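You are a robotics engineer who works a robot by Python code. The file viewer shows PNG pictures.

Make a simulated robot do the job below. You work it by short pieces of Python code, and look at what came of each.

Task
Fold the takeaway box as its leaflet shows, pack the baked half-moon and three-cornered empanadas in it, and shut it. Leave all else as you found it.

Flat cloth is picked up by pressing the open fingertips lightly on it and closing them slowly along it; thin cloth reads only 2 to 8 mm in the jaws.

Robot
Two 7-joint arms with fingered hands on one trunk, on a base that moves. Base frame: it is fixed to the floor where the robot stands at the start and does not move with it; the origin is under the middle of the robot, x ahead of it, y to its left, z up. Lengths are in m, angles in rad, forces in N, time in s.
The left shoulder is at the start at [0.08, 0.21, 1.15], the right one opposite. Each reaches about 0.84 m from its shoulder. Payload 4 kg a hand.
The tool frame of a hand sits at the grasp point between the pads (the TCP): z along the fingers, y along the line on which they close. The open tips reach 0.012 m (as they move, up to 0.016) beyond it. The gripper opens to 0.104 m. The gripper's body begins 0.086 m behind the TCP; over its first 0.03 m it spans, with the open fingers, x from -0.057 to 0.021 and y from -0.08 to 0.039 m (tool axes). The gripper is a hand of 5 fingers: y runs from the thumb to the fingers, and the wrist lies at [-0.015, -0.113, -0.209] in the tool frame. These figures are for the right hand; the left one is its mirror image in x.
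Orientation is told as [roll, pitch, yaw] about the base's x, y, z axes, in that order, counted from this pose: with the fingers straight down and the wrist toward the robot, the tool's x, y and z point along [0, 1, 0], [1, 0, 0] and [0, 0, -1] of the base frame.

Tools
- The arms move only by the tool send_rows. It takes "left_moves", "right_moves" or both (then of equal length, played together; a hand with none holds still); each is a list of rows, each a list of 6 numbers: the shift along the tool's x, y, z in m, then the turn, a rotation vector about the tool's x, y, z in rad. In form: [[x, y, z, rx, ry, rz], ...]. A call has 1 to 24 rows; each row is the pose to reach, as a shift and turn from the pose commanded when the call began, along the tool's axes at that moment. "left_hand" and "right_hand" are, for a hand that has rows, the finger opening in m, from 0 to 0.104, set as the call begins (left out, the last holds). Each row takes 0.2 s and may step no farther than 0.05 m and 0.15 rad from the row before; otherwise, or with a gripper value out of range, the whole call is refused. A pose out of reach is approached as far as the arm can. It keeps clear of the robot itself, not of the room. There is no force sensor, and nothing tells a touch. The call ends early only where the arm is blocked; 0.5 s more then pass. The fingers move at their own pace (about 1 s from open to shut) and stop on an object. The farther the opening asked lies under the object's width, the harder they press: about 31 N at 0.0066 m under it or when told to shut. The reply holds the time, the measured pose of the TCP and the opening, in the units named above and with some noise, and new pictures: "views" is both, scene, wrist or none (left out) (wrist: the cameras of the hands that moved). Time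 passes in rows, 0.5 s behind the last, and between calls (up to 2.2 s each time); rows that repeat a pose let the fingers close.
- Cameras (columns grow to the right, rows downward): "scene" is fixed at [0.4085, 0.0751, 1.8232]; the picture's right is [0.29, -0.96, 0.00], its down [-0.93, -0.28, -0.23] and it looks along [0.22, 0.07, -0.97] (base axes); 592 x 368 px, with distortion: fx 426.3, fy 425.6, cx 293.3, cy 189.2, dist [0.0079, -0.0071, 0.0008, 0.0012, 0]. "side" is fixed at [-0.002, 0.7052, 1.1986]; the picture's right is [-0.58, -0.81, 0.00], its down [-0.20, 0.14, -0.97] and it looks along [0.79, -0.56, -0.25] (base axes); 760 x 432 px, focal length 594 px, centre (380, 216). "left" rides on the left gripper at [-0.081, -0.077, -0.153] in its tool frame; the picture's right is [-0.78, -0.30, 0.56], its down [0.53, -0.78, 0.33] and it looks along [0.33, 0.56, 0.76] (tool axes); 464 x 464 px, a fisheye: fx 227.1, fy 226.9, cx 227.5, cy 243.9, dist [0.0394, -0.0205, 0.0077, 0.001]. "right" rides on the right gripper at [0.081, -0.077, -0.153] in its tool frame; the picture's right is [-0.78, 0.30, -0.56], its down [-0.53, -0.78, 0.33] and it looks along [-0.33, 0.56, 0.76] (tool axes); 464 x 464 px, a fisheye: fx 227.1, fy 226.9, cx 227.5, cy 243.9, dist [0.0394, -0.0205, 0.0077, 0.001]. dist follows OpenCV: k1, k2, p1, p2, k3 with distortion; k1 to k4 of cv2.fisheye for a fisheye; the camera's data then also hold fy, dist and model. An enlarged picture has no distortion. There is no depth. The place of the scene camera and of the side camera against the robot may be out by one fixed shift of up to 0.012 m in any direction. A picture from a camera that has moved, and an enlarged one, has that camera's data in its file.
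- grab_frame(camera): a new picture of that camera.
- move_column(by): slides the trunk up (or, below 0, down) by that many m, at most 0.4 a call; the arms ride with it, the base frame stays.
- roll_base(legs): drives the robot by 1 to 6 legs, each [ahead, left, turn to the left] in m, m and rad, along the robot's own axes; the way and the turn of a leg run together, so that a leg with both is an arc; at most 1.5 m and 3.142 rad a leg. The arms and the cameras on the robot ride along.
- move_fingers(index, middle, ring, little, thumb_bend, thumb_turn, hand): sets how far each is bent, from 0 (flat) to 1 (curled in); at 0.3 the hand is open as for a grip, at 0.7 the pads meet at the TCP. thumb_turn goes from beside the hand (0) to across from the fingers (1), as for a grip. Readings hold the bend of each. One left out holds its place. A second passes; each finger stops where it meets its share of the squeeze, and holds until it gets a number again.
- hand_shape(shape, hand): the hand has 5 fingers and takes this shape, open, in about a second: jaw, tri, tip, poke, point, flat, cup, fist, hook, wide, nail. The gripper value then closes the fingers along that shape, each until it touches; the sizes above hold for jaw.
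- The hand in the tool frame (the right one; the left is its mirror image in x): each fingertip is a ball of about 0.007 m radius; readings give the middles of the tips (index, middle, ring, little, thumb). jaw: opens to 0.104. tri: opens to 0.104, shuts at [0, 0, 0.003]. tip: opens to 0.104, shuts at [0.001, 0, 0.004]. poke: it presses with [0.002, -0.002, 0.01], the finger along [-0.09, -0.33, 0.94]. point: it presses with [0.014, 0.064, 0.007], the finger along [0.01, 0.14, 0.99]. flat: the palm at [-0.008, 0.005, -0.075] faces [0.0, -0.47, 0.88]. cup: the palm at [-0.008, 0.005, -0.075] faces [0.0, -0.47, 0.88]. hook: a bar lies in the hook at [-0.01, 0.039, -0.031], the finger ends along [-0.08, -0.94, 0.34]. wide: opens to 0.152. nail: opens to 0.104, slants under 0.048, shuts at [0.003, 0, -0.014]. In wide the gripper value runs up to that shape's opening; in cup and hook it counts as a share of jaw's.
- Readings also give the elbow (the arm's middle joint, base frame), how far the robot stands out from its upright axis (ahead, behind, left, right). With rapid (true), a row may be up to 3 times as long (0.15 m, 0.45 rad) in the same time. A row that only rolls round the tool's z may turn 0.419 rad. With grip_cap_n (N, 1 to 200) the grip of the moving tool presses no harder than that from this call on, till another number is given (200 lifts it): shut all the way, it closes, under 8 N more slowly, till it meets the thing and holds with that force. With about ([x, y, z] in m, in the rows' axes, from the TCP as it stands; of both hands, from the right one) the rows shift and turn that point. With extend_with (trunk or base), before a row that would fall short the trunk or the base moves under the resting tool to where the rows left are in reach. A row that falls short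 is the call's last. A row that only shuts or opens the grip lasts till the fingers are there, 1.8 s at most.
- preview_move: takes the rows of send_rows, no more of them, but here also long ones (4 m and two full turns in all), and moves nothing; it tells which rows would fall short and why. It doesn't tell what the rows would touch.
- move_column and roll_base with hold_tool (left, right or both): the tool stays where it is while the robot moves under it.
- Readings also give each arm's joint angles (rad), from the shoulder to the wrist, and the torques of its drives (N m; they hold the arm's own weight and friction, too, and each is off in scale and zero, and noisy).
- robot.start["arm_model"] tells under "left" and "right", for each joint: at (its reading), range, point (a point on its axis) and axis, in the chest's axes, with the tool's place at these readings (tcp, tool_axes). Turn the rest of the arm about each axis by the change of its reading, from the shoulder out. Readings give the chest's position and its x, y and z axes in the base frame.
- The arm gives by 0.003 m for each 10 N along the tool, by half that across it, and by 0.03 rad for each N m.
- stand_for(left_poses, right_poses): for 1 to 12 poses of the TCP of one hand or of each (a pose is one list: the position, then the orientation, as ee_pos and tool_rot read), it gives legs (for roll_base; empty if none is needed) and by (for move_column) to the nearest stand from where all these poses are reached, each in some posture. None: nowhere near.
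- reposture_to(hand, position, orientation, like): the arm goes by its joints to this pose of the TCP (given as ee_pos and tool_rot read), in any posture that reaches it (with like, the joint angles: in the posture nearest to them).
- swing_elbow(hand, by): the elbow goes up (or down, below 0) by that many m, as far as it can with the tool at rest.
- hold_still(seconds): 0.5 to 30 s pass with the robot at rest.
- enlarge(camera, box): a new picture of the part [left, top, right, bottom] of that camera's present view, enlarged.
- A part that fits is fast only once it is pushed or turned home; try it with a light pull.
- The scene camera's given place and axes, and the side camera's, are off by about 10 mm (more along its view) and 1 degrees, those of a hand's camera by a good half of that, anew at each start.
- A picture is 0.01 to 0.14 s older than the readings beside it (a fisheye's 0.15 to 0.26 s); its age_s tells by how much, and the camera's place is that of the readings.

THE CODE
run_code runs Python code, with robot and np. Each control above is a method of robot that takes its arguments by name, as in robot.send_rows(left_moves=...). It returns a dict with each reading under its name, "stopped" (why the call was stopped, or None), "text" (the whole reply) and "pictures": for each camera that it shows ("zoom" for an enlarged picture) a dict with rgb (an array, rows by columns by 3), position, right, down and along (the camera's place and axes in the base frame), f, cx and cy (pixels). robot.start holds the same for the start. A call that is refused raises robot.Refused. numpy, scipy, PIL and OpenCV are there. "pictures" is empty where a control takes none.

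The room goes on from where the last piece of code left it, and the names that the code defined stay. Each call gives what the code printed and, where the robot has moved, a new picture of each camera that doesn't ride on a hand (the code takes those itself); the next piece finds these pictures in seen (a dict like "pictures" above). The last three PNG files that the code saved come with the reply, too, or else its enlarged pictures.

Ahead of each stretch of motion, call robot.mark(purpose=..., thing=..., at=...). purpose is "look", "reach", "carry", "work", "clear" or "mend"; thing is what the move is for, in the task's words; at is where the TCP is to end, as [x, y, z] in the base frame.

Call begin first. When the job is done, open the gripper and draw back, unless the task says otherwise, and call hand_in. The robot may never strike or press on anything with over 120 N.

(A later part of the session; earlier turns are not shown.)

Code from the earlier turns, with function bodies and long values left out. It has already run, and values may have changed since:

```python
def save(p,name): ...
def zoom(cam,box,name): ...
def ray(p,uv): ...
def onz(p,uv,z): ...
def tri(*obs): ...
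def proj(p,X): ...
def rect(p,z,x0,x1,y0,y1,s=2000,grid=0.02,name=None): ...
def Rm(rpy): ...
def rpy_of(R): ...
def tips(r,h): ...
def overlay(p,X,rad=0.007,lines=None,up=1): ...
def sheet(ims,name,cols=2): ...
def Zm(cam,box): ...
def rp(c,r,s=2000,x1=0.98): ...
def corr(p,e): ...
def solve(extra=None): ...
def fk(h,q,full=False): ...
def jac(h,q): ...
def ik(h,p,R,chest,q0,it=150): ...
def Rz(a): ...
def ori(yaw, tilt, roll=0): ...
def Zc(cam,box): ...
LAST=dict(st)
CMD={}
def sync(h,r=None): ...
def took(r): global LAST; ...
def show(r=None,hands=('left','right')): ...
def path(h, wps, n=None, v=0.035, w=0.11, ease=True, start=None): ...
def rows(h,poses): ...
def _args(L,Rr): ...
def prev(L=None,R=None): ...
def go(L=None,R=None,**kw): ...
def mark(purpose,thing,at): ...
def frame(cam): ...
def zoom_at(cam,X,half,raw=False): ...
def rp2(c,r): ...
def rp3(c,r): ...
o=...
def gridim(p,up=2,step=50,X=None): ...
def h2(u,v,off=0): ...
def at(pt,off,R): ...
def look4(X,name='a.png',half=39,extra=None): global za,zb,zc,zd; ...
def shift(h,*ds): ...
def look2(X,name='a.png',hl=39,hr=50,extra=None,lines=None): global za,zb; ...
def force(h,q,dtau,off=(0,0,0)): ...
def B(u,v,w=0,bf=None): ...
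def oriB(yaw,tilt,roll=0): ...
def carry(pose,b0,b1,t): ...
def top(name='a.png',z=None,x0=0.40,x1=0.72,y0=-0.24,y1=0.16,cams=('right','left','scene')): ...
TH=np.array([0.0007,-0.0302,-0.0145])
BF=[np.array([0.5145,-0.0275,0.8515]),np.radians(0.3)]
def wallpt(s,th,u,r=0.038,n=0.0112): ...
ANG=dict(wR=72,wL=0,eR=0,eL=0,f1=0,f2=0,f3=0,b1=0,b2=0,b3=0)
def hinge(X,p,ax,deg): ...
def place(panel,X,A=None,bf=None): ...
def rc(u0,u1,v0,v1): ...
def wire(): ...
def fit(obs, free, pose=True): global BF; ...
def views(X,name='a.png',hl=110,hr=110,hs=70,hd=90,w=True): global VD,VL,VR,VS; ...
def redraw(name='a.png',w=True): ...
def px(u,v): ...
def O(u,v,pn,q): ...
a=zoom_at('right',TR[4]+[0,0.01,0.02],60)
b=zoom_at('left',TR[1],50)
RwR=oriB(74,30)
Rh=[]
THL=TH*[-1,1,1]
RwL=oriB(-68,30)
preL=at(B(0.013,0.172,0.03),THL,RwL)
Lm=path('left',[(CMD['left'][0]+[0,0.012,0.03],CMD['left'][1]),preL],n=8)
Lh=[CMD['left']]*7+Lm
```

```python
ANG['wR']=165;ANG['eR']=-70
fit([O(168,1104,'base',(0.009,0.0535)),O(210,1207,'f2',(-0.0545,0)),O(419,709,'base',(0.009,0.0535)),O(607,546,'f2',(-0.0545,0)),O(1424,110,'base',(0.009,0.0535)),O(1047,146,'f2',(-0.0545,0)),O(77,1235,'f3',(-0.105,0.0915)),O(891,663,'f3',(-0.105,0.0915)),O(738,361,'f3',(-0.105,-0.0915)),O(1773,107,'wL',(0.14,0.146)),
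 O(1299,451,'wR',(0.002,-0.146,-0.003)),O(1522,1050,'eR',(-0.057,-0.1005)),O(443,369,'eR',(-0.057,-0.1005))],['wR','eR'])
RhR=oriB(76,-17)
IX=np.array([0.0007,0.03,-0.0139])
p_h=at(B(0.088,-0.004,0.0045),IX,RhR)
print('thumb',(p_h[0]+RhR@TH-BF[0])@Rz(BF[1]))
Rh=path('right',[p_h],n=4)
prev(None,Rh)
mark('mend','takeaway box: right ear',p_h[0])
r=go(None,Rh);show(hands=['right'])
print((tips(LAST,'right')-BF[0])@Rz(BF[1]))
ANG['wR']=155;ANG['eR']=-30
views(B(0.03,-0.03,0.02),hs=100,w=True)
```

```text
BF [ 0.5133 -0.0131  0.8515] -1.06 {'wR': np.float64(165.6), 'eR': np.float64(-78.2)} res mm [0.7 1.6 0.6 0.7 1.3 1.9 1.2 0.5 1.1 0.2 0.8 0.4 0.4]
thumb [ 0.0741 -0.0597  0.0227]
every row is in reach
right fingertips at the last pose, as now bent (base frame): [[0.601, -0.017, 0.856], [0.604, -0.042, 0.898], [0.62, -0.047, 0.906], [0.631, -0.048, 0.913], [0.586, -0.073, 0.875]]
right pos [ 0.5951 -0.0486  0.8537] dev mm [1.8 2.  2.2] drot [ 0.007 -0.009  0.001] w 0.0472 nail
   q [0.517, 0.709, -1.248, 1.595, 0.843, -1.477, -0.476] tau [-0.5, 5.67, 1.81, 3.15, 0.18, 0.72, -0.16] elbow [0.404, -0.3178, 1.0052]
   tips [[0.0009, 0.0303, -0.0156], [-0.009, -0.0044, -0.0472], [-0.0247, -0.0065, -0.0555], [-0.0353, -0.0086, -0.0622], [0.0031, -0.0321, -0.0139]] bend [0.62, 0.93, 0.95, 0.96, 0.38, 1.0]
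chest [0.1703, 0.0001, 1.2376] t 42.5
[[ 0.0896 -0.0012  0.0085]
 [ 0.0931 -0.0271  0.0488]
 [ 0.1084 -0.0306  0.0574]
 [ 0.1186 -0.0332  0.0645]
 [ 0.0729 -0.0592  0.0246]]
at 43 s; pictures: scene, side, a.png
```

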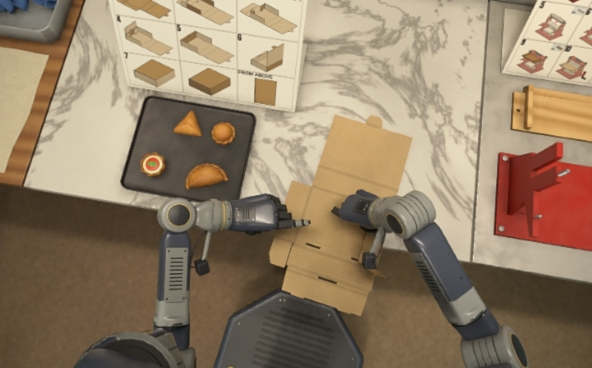

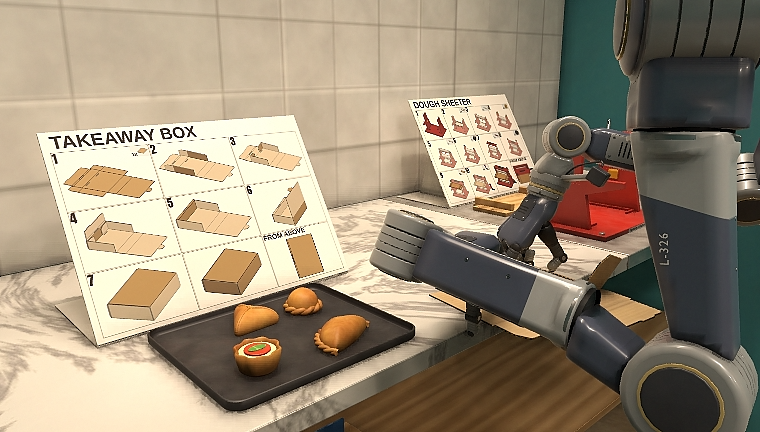

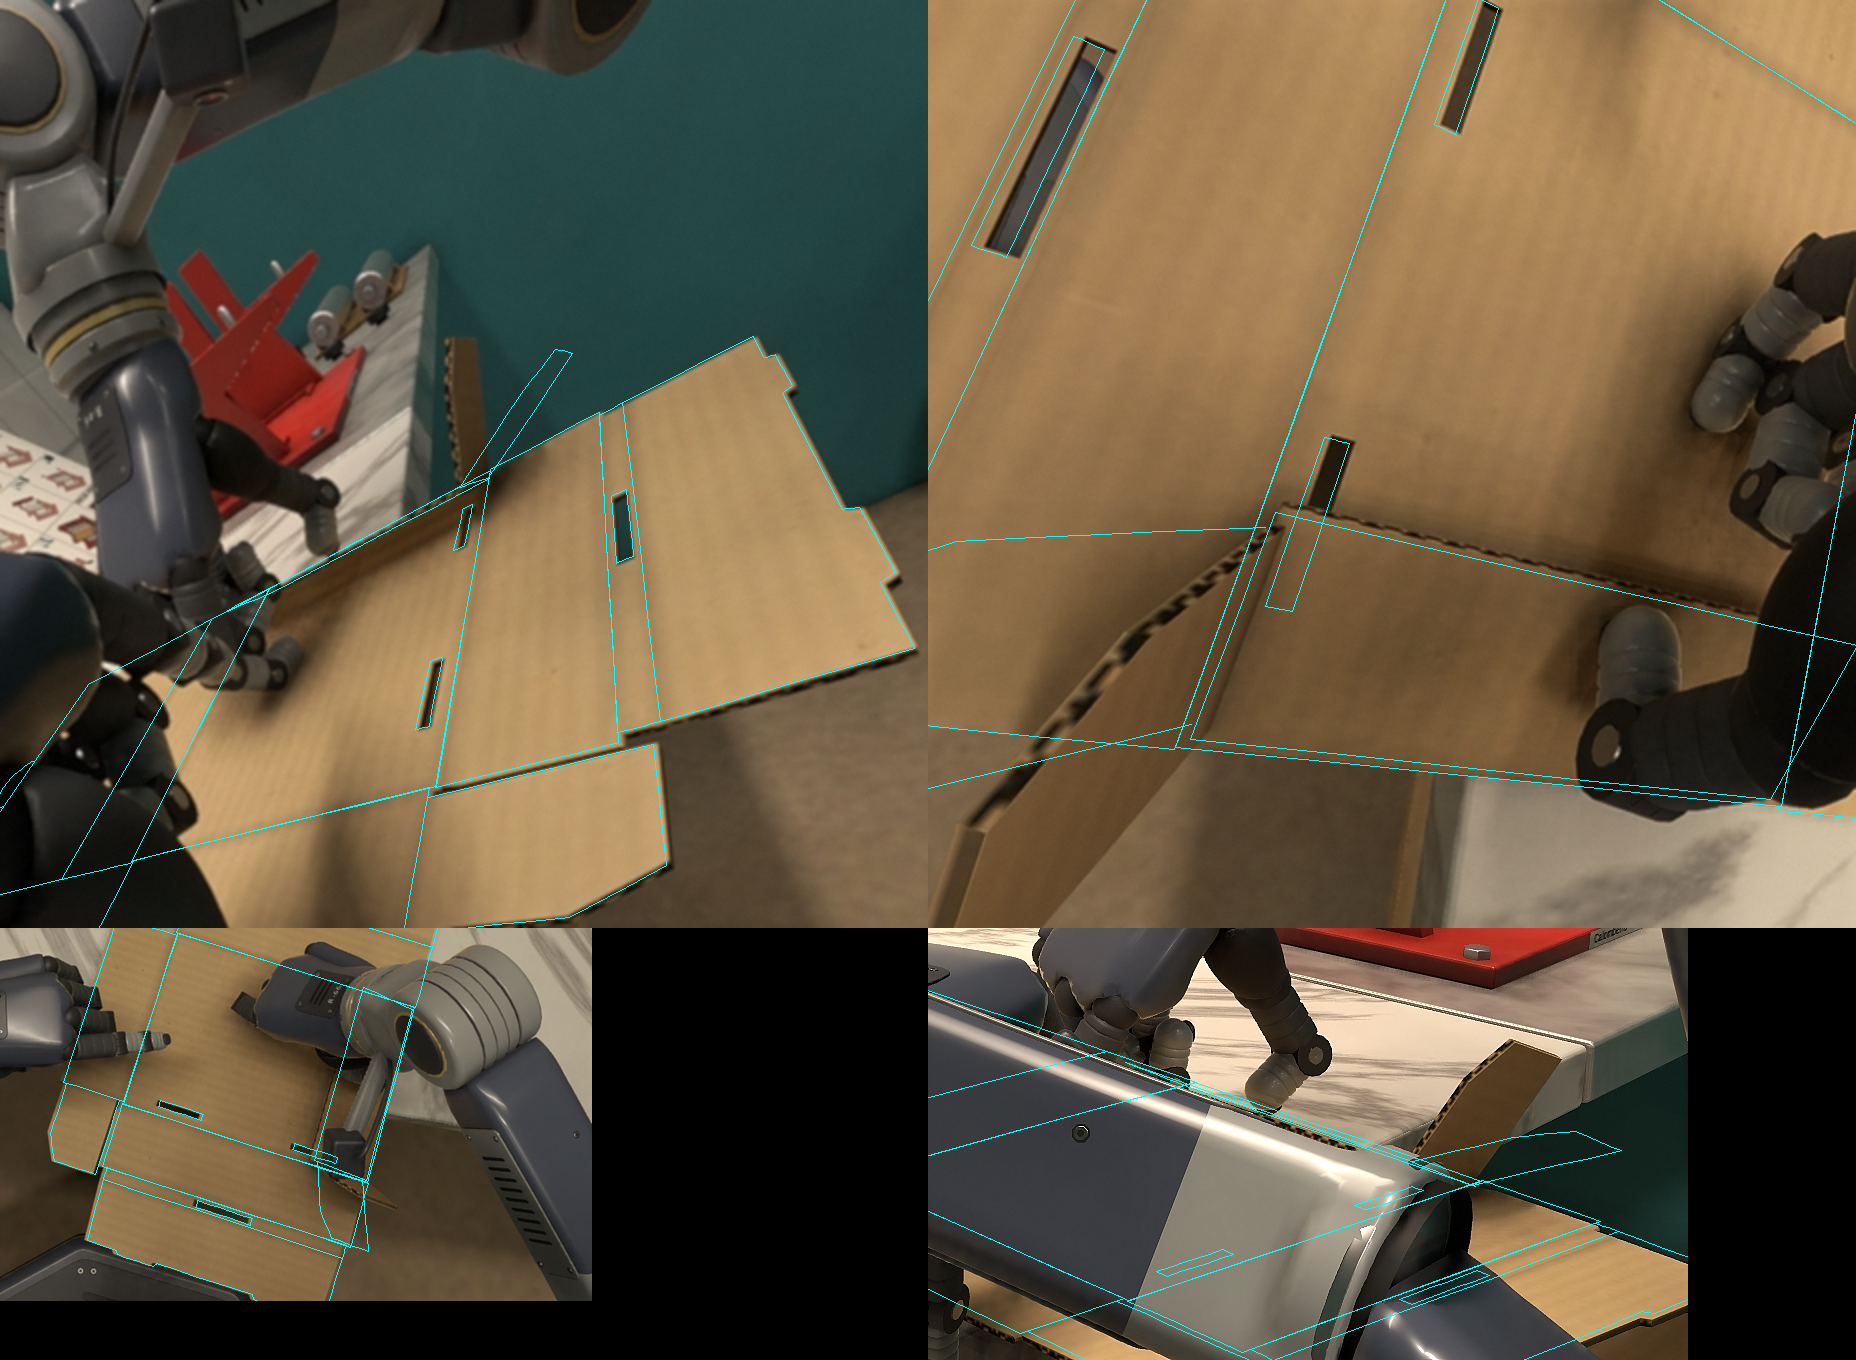

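```python
ANG['wR']=153;ANG['eR']=-72
RwL=oriB(-63,30)
Lh=path('left',[at(B(0.007,0.170,0.005),THL,RwL),at(B(0.006,0.164,-0.013),THL,RwL),at(B(0.007,0.147,-0.016),THL,RwL),at(B(0.008,0.136,-0.014),THL,RwL)],n=8)
Rh=shift('right',[0,0,-0.001],[0,0,-0.002])
prev(Lh,Rh)
mark('reach','takeaway box: left side wall',Lh[-1][0])
r=go(Lh,Rh,left_hand=0.046);show()
TL=tips(LAST,'left');print((TL-BF[0])@Rz(BF[1]))
views(B(0.01,0.11,0.0),hl=80,hr=80,hs=70,w=True)
```

```text
every row is in reach
left fingertips at the last pose, as now bent (base frame): [[0.561, 0.047, 0.868], [0.535, 0.122, 0.879], [0.546, 0.135, 0.885], [0.554, 0.143, 0.89], [0.516, 0.139, 0.809]]
right fingertips at the last pose, as now bent (base frame): [[0.601, -0.017, 0.855], [0.604, -0.042, 0.896], [0.62, -0.047, 0.904], [0.631, -0.048, 0.911], [0.584, -0.074, 0.872]]
left pos [0.5379 0.092  0.8402] dev mm [-1.1 -1.   0.2] drot [ 0.003  0.    -0.003] w 0.0458 nail
   q [-0.763, -0.319, 0.819, 1.756, 1.381, -1.18, -1.442] tau [-0.31, 0.27, 0.08, 6.63, 1.05, 0.31, -0.03] elbow [0.1632, 0.2746, 0.9563]
   tips [[-0.002, 0.0298, -0.013], [0.0084, -0.0042, -0.0468], [0.0249, -0.007, -0.0566], [0.0383, -0.0084, -0.0623], [-0.0012, -0.0303, -0.0146]] bend [0.61, 0.93, 0.95, 0.96, 0.39, 1.0]
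right pos [ 0.5951 -0.0483  0.8539] dev mm [1.8 2.3 4.4] drot [ 0.007 -0.01  -0.002] w 0.045 nail
   q [0.517, 0.707, -1.248, 1.597, 0.841, -1.475, -0.476] tau [-0.94, 5.14, 0.72, 1.45, -0.02, 0.24, -0.19] elbow [0.4071, -0.319, 1.0059]
   tips [[0.001, 0.0288, -0.014], [-0.009, -0.0044, -0.0472], [-0.0247, -0.0065, -0.0555], [-0.0353, -0.0086, -0.0622], [0.0004, -0.0303, -0.0147]] bend [0.62, 0.93, 0.95, 0.96, 0.4, 1.0]
chest [0.1713, -0.0001, 1.2373] t 44.6
[[ 0.0296  0.0874  0.0148]
 [ 0.018   0.1334  0.0272]
 [ 0.0294  0.1473  0.0343]
 [ 0.0396  0.157   0.0386]
 [ 0.0065  0.135  -0.0137]]
at 45 s; pictures: scene, side, a.png
```

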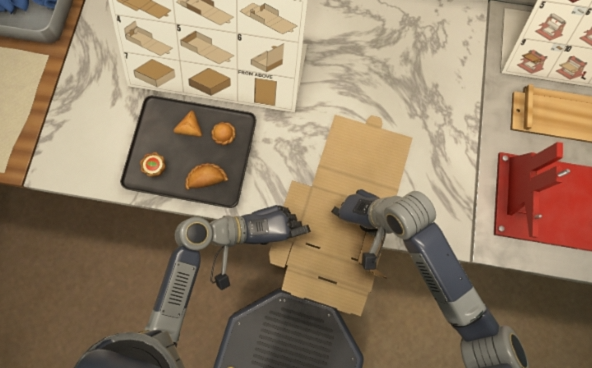

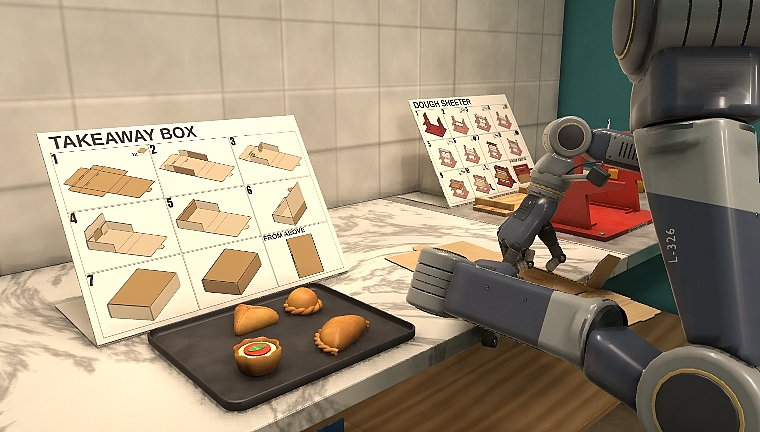

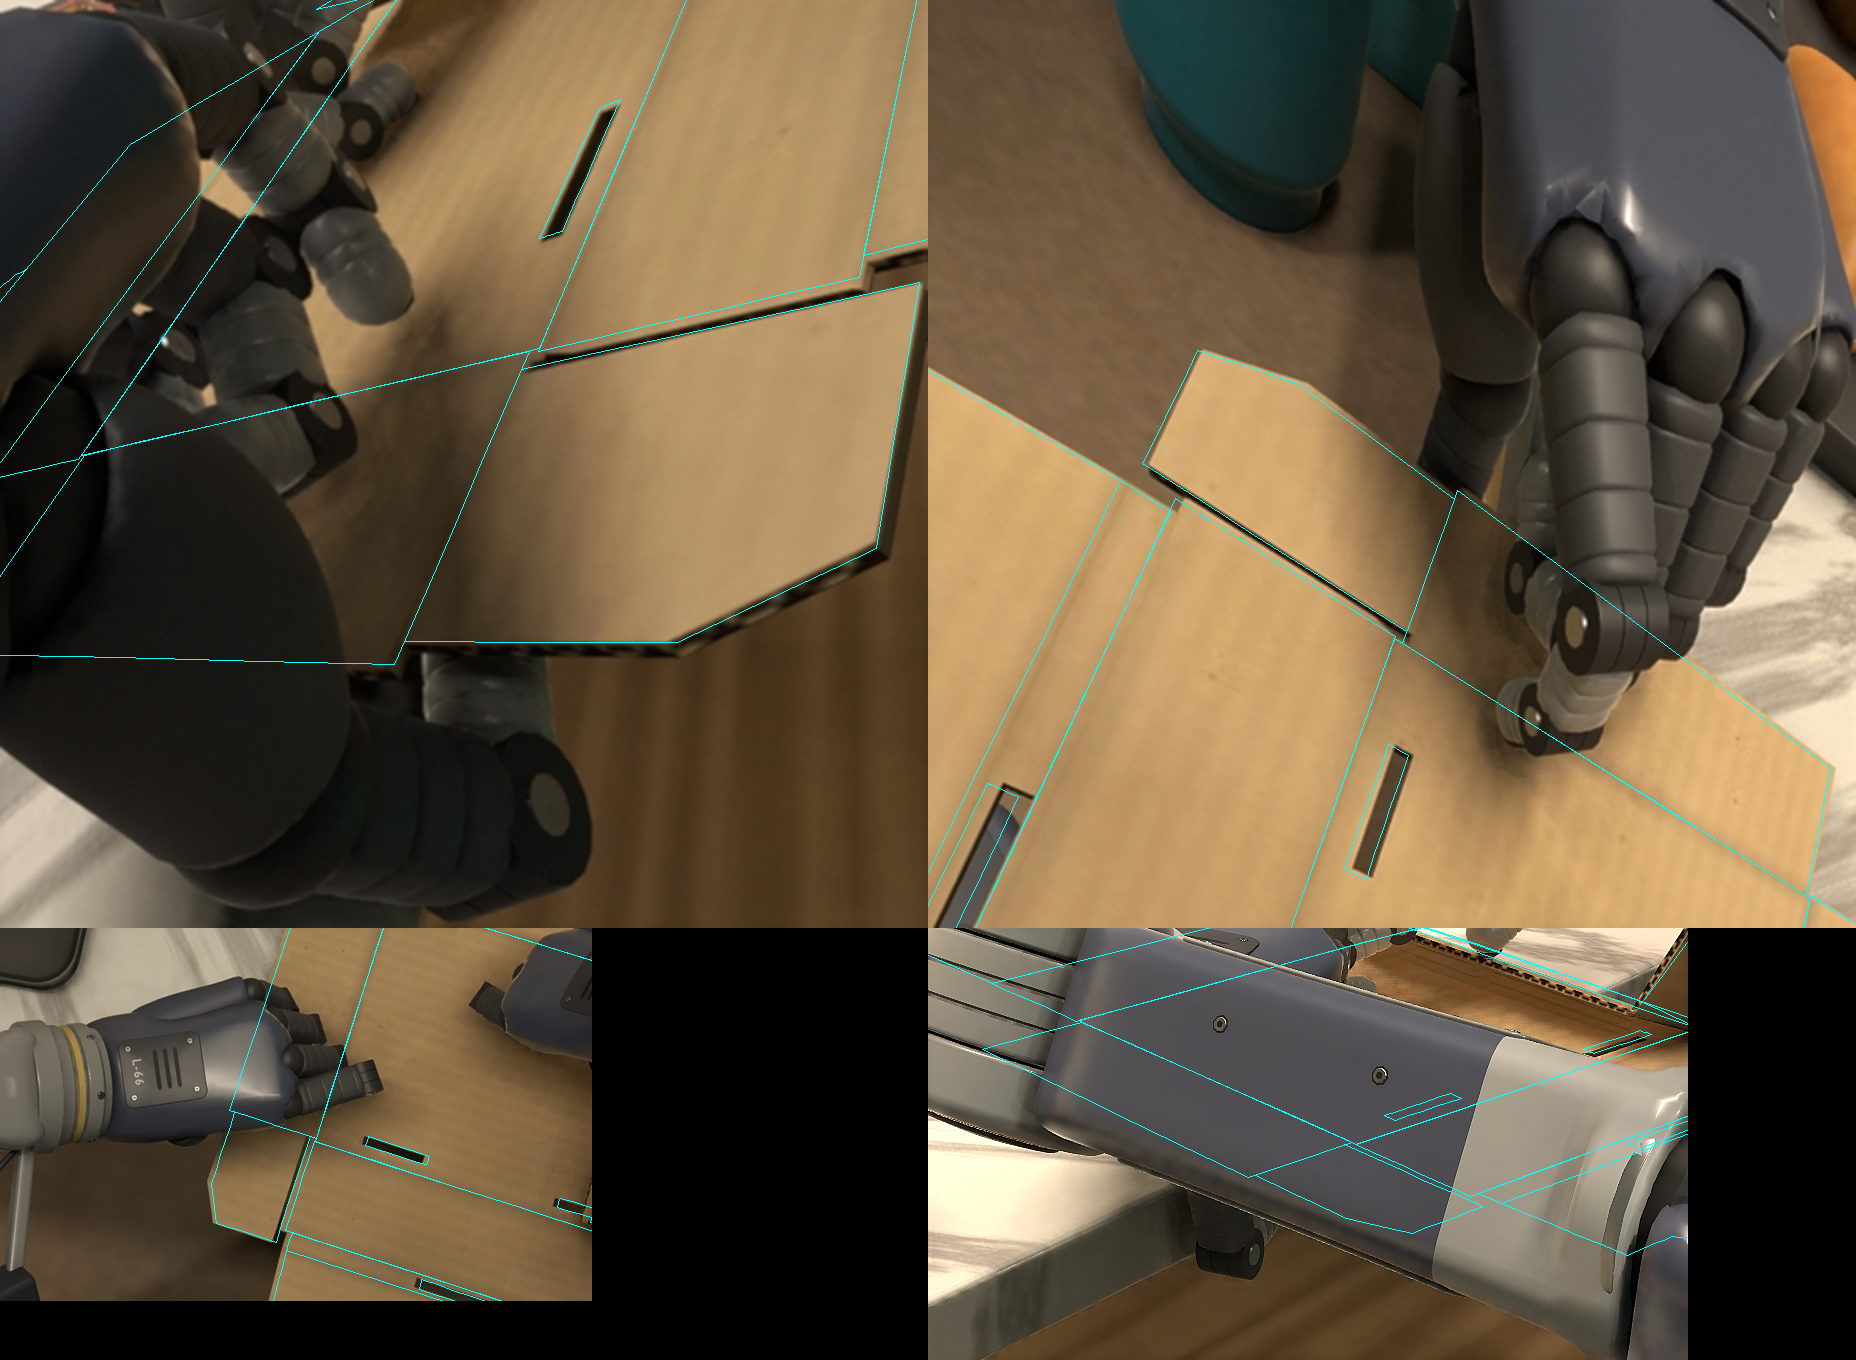

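```python
Lh=[]
for th,u,yw,tl in ((4,0.009,-63,30),(16,0.0095,-64,30),(32,0.011,-66,30),(50,0.016,-69,29),(68,0.02,-72,28),(86,0.022,-75,27),(104,0.022,-77,26),(120,0.022,-79,25),(133,0.022,-80,24),(142,0.022,-80,23),(146,0.022,-80,23)):
    Lh.append(at(wallpt(1,th,u,r=0.039),THL,oriB(yw,tl)))
prev(Lh,None)
mark('work','takeaway box: left side wall',Lh[-1][0])
r=go(Lh,None);show()
ANG['wL']=146
views(B(0.01,0.03,0.02),hl=110,hr=110,hs=90,w=True)
```

```text
every row is in reach
left fingertips at the last pose, as now bent (base frame): [[0.545, 0.001, 0.905], [0.548, 0.047, 0.923], [0.562, 0.056, 0.93], [0.574, 0.061, 0.935], [0.536, 0.058, 0.883]]
left pos [0.5422 0.0251 0.8861] dev mm [-0.2  1.7  5.1] drot [ 0.003 -0.001  0.002] w 0.0454 nail
   q [-0.901, 0.075, 0.948, 1.789, 0.976, -1.621, -1.3] tau [-2.55, 3.47, -3.09, 3.89, 1.02, 0.23, 0.04] elbow [0.242, 0.1925, 0.9386]
   tips [[-0.002, 0.0298, -0.013], [0.0084, -0.0042, -0.0468], [0.0249, -0.007, -0.0566], [0.0383, -0.0084, -0.0623], [0.0, -0.0308, -0.0156]] bend [0.61, 0.93, 0.95, 0.96, 0.39, 1.0]
right pos [ 0.5963 -0.0479  0.8553] dev mm [3.  2.7 5.8] drot [ 0.009 -0.014 -0.001] w 0.0467 nail
   q [0.518, 0.707, -1.246, 1.595, 0.841, -1.471, -0.476] tau [-2.12, 3.94, -0.61, 1.0, 0.5, -0.21, -0.06] elbow [0.4071, -0.319, 1.0059]
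   tips [[0.0009, 0.0304, -0.0143], [-0.009, -0.0044, -0.0472], [-0.0247, -0.0065, -0.0555], [-0.0353, -0.0086, -0.0622], [0.0015, -0.0305, -0.0154]] bend [0.61, 0.93, 0.95, 0.96, 0.39, 1.0]
chest [0.1699, 0.0006, 1.238] t 47.4
at 47 s; pictures: scene, side, a.png
```

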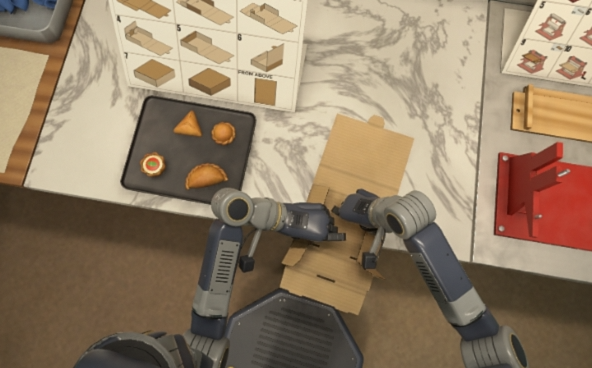

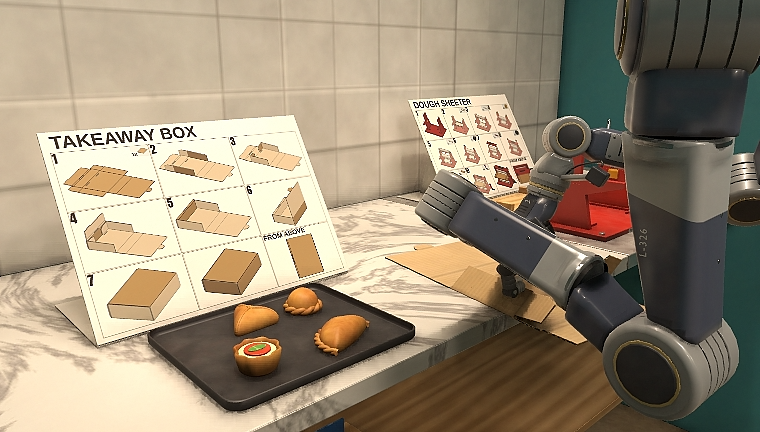

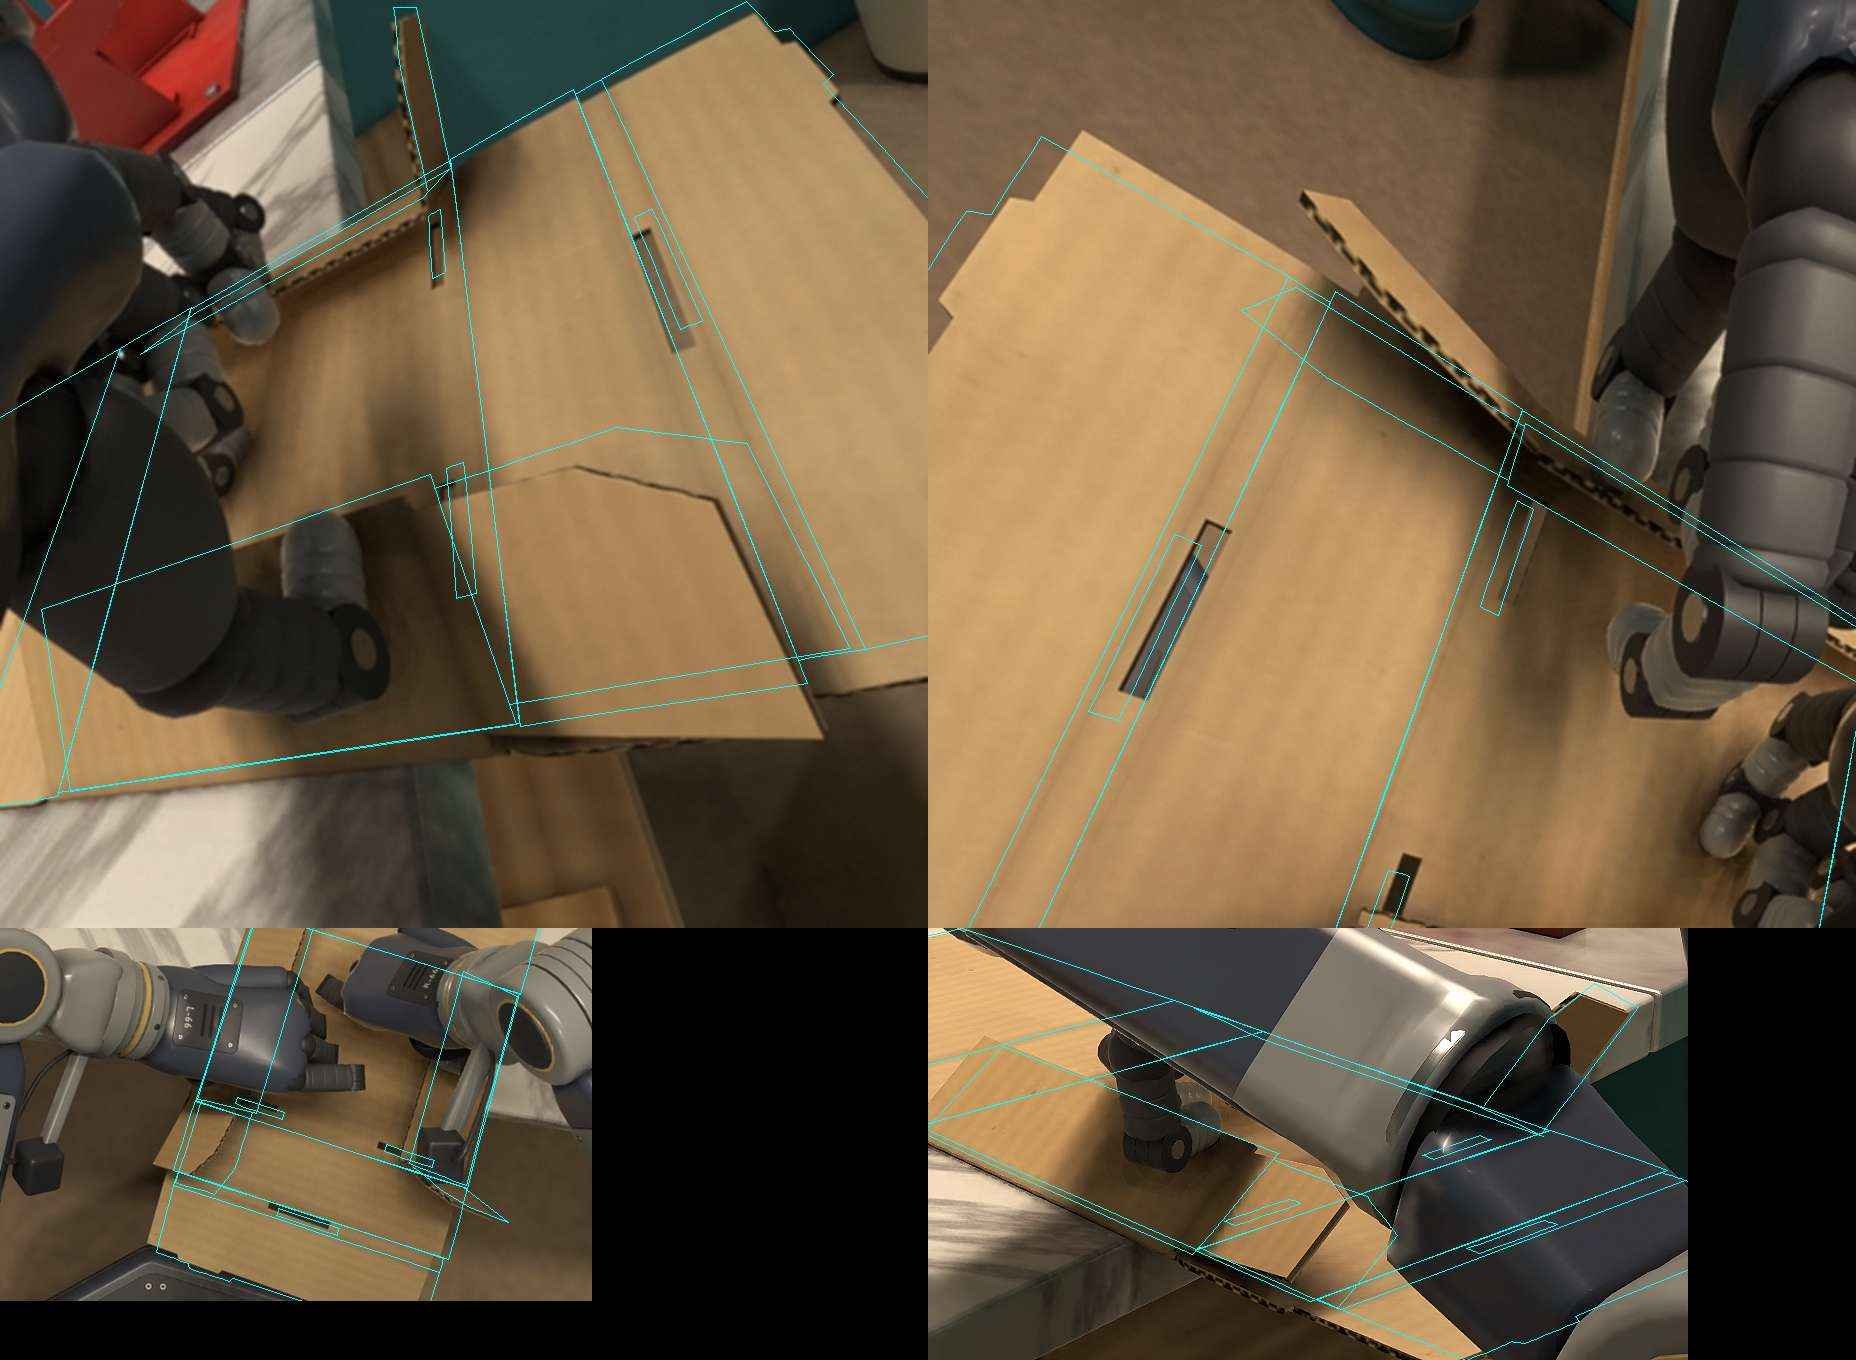

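```python
fit([O(663,290,'f2',(-0.0545,0)),O(1174,608,'f2',(-0.0545,0)),O(1083,131,'f3',(-0.105,0.0915)),O(755,16,'f3',(-0.105,-0.0915)),O(300,1216,'f2',(-0.0545,0)),O(150,1243,'f3',(-0.105,0.0915)),O(437,288,'base',(0.009,-0.0365)),O(1413,856,'base',(0.009,-0.0365)),O(381,1144,'base',(0.009,-0.0365)),
 O(404,497,'wL',(0.002,0.146,-0.003)),O(986,1036,'wL',(0.14,0.146,-0.003)),O(823,738,'eL',(-0.057,0.1005,-0.003)),O(1290,1282,'eL',(-0.057,0.1005,-0.003))],['wL','eL','f1'])
def earpt(s_,e,wall,s=0.04,r=0.029,n=0.0115):
    nm='L' if s_>0 else 'R'; A=dict(ANG);A['w'+nm]=wall;A['e'+nm]=e
    return place('e'+nm,[(0.002-s,s_*(0.097+r),-n)],A)[0]
Lh=[]
for th,u,yw,tl in ((136,0.022,-80,24),(116,0.02,-79,26),(94,0.014,-78,28),(74,0.004,-77,30)):
    Lh.append(at(wallpt(1,th,u,r=0.039),THL,oriB(yw,tl)))
Lh.append(at(earpt(1,-20,66,s=0.018,r=0.034,n=0.013),THL,oriB(-76,31)))
for e,yw in ((-15,-75),(5,-73),(28,-68),(52,-61),(75,-54),(94,-48),(106,-44),(110,-43),(95,-45),(72,-48),(52,-50)):
    Lh.append(at(earpt(1,e,68,r=0.030),THL,oriB(yw,32)))
for p,R in Lh: print(((p+R@THL-BF[0])@Rz(BF[1])).round(3),end=' ')
prev(Lh,None);
```

```text
BF [ 0.5159 -0.0084  0.8515] -2.32 {'wL': np.float64(142.9), 'eL': np.float64(-11.6), 'f1': np.float64(-0.8)} res mm [0.8 0.2 0.8 0.3 0.4 1.1 0.6 0.3 0.9 1.2 0.6 0.4 1.4]
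[0.022 0.076 0.035] [0.02  0.089 0.04 ] [0.014 0.104 0.04 ] [0.004 0.118 0.034] [-0.011  0.126  0.023] [-0.034  0.127  0.019] [-0.039  0.114  0.024] [-0.038  0.099  0.03 ] [-0.031  0.085  0.036] [-0.018  0.075  0.04 ] [-0.005  0.071  0.042] [0.003 0.07  0.042] [0.006 0.07  0.042] [-0.004  0.07   0.042] [-0.02   0.076  0.039] [-0.031  0.085  0.036] every row is in reach
left fingertips at the last pose, as now bent (base frame): [[0.52, 0.037, 0.918], [0.499, 0.08, 0.929], [0.507, 0.095, 0.935], [0.514, 0.106, 0.94], [0.488, 0.079, 0.888]]
at 47 s; pictures: scene, side
```

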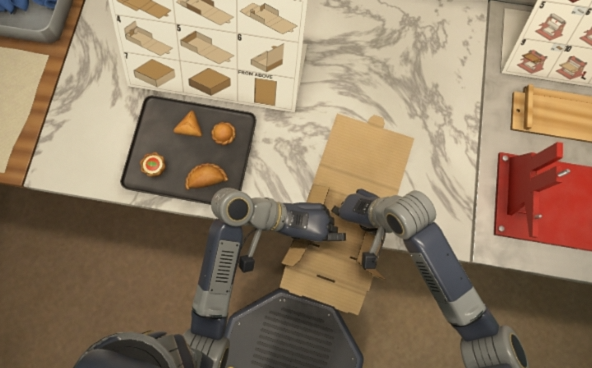

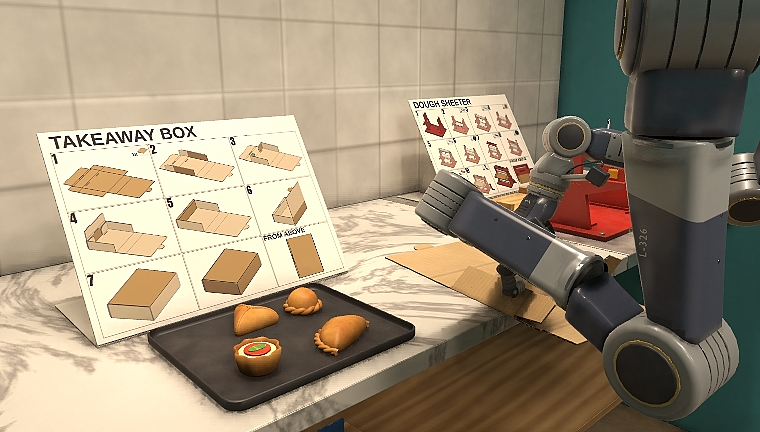

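```python
mark('work','takeaway box: left ear',Lh[-1][0])
r=go(Lh,None);show()
ANG.update(wL=67,eL=70,f1=0)
views(B(0.0,0.06,0.02),hl=100,hr=100,hs=90,w=True)
```

```text
left pos [0.5102 0.0507 0.8909] dev mm [ 0.4 -0.8 -0.1] drot [-0.002  0.004  0.004] w 0.0453 nail
   q [-0.682, -0.559, 0.456, 2.072, 1.237, -0.709, -1.122] tau [-0.14, 0.35, -0.15, 6.41, 0.72, 0.49, -0.02] elbow [0.1078, 0.3142, 0.9927]
   tips [[-0.002, 0.0298, -0.013], [0.0084, -0.0042, -0.0468], [0.0249, -0.007, -0.0566], [0.0383, -0.0084, -0.0623], [-0.0005, -0.0313, -0.0155]] bend [0.61, 0.93, 0.95, 0.96, 0.4, 1.0]
right pos [ 0.5956 -0.0468  0.8557] dev mm [2.3 3.8 6.2] drot [ 0.01  -0.014 -0.003] w 0.0457 nail
   q [0.515, 0.707, -1.244, 1.595, 0.841, -1.47, -0.473] tau [-0.94, 4.09, -0.34, 0.62, -0.01, -0.53, -0.17] elbow [0.4069, -0.3215, 1.0044]
   tips [[0.0009, 0.0304, -0.0143], [-0.009, -0.0044, -0.0472], [-0.0247, -0.0065, -0.0555], [-0.0353, -0.0086, -0.0622], [0.0015, -0.0305, -0.0154]] bend [0.61, 0.93, 0.95, 0.96, 0.39, 1.0]
chest [0.1698, 0.0004, 1.2377] t 51.0
at 51 s; pictures: scene, side, a.png
```

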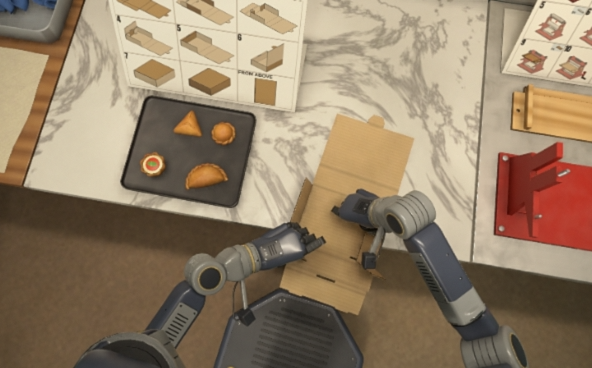

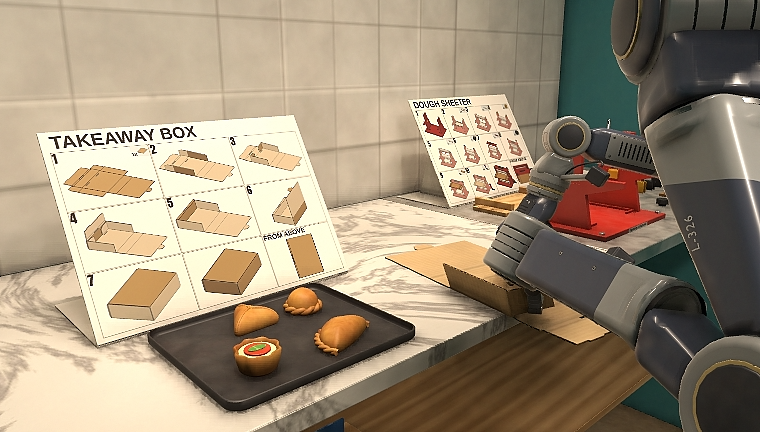

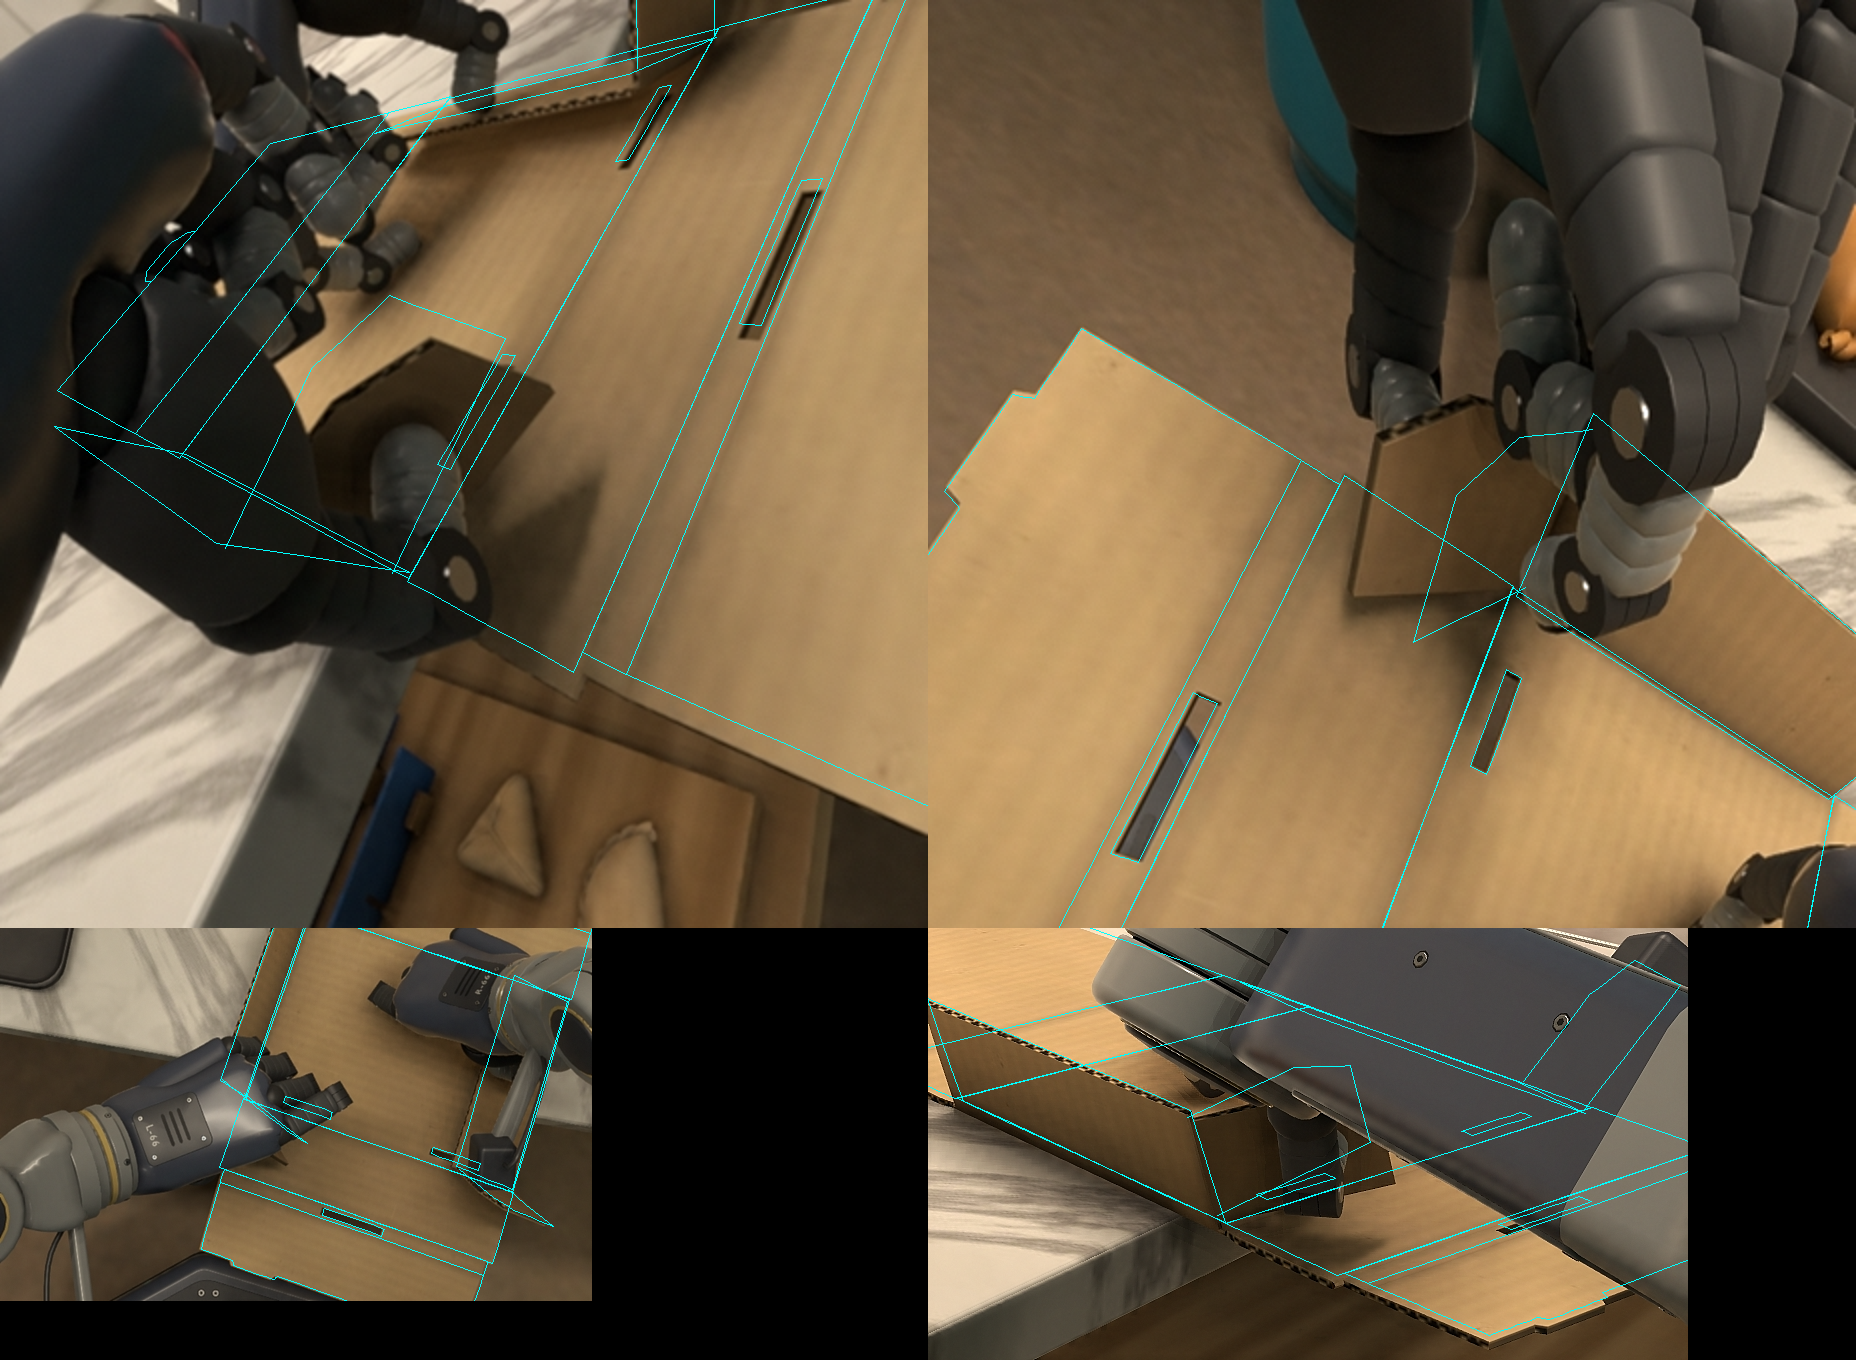

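```python
fit([O(1380,440,'eL',(-0.057,0.1337)),O(1355,596,'eL',(-0.057,0.1005)),O(553,391,'eL',(-0.057,0.1005,-0.003)),O(433,344,'eL',(-0.057,0.1337,-0.003)),O(1394,1184,'eL',(-0.057,0.1005,-0.003)),O(1194,1115,'wL',(0.002,0.146,-0.0015)),O(930,1004,'wL',(0.14,0.146,-0.0015))],['wL','eL'],pose=False)
TL=tips(LAST,'left');o=place('eL',[(0,0.1),(0,0.1,1)]);print('thumb n',(TL[4]-o[0])@(o[1]-o[0]))
a=zoom_at('left',TL[4],45);b=zoom_at('right',TL[4],45)
sheet([overlay(a,None,up=2),overlay(b,None,up=2)],'a.png')
```

```text
BF [ 0.5159 -0.0084  0.8515] -2.32 {'wL': np.float64(68.9), 'eL': np.float64(53.3)} res mm [1.  0.3 1.5 1.1 1.8 1.9 2.2]
Traceback (most recent call last):
  File "code47", line 2, in <module>
    TL=tips(LAST,'left');o=place('eL',[(0,0.1),(0,0.1,1)]);print('thumb n',(TL[4]-o[0])@(o[1]-o[0]))
                           ~~~~~^^^^^^^^^^^^^^^^^^^^^^^^^^
  File "code33", line 5, in place
    A=A or ANG;bf=bf or BF;X=np.atleast_2d(np.array(X,float))
                                           ~~~~~~~~^^^^^^^^^
ValueError: setting an array element with a sequence. The requested array has an inhomogeneous shape after 1 dimensions. The detected shape was (2,) + inhomogeneous part.
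at 51 s; pictures: none, as the robot has not moved
```

```python
o=place('eL',[(0,0.1,0),(0,0.1,1)]);print('thumb n',(TL[4]-o[0])@(o[1]-o[0]))
a=zoom_at('left',TL[4],45);b=zoom_at('right',TL[4],45)
sheet([overlay(a,None,up=2),overlay(b,None,up=2)],'a.png')
```

```text
thumb n -0.013172230644295103
at 51 s; pictures: a.png
```

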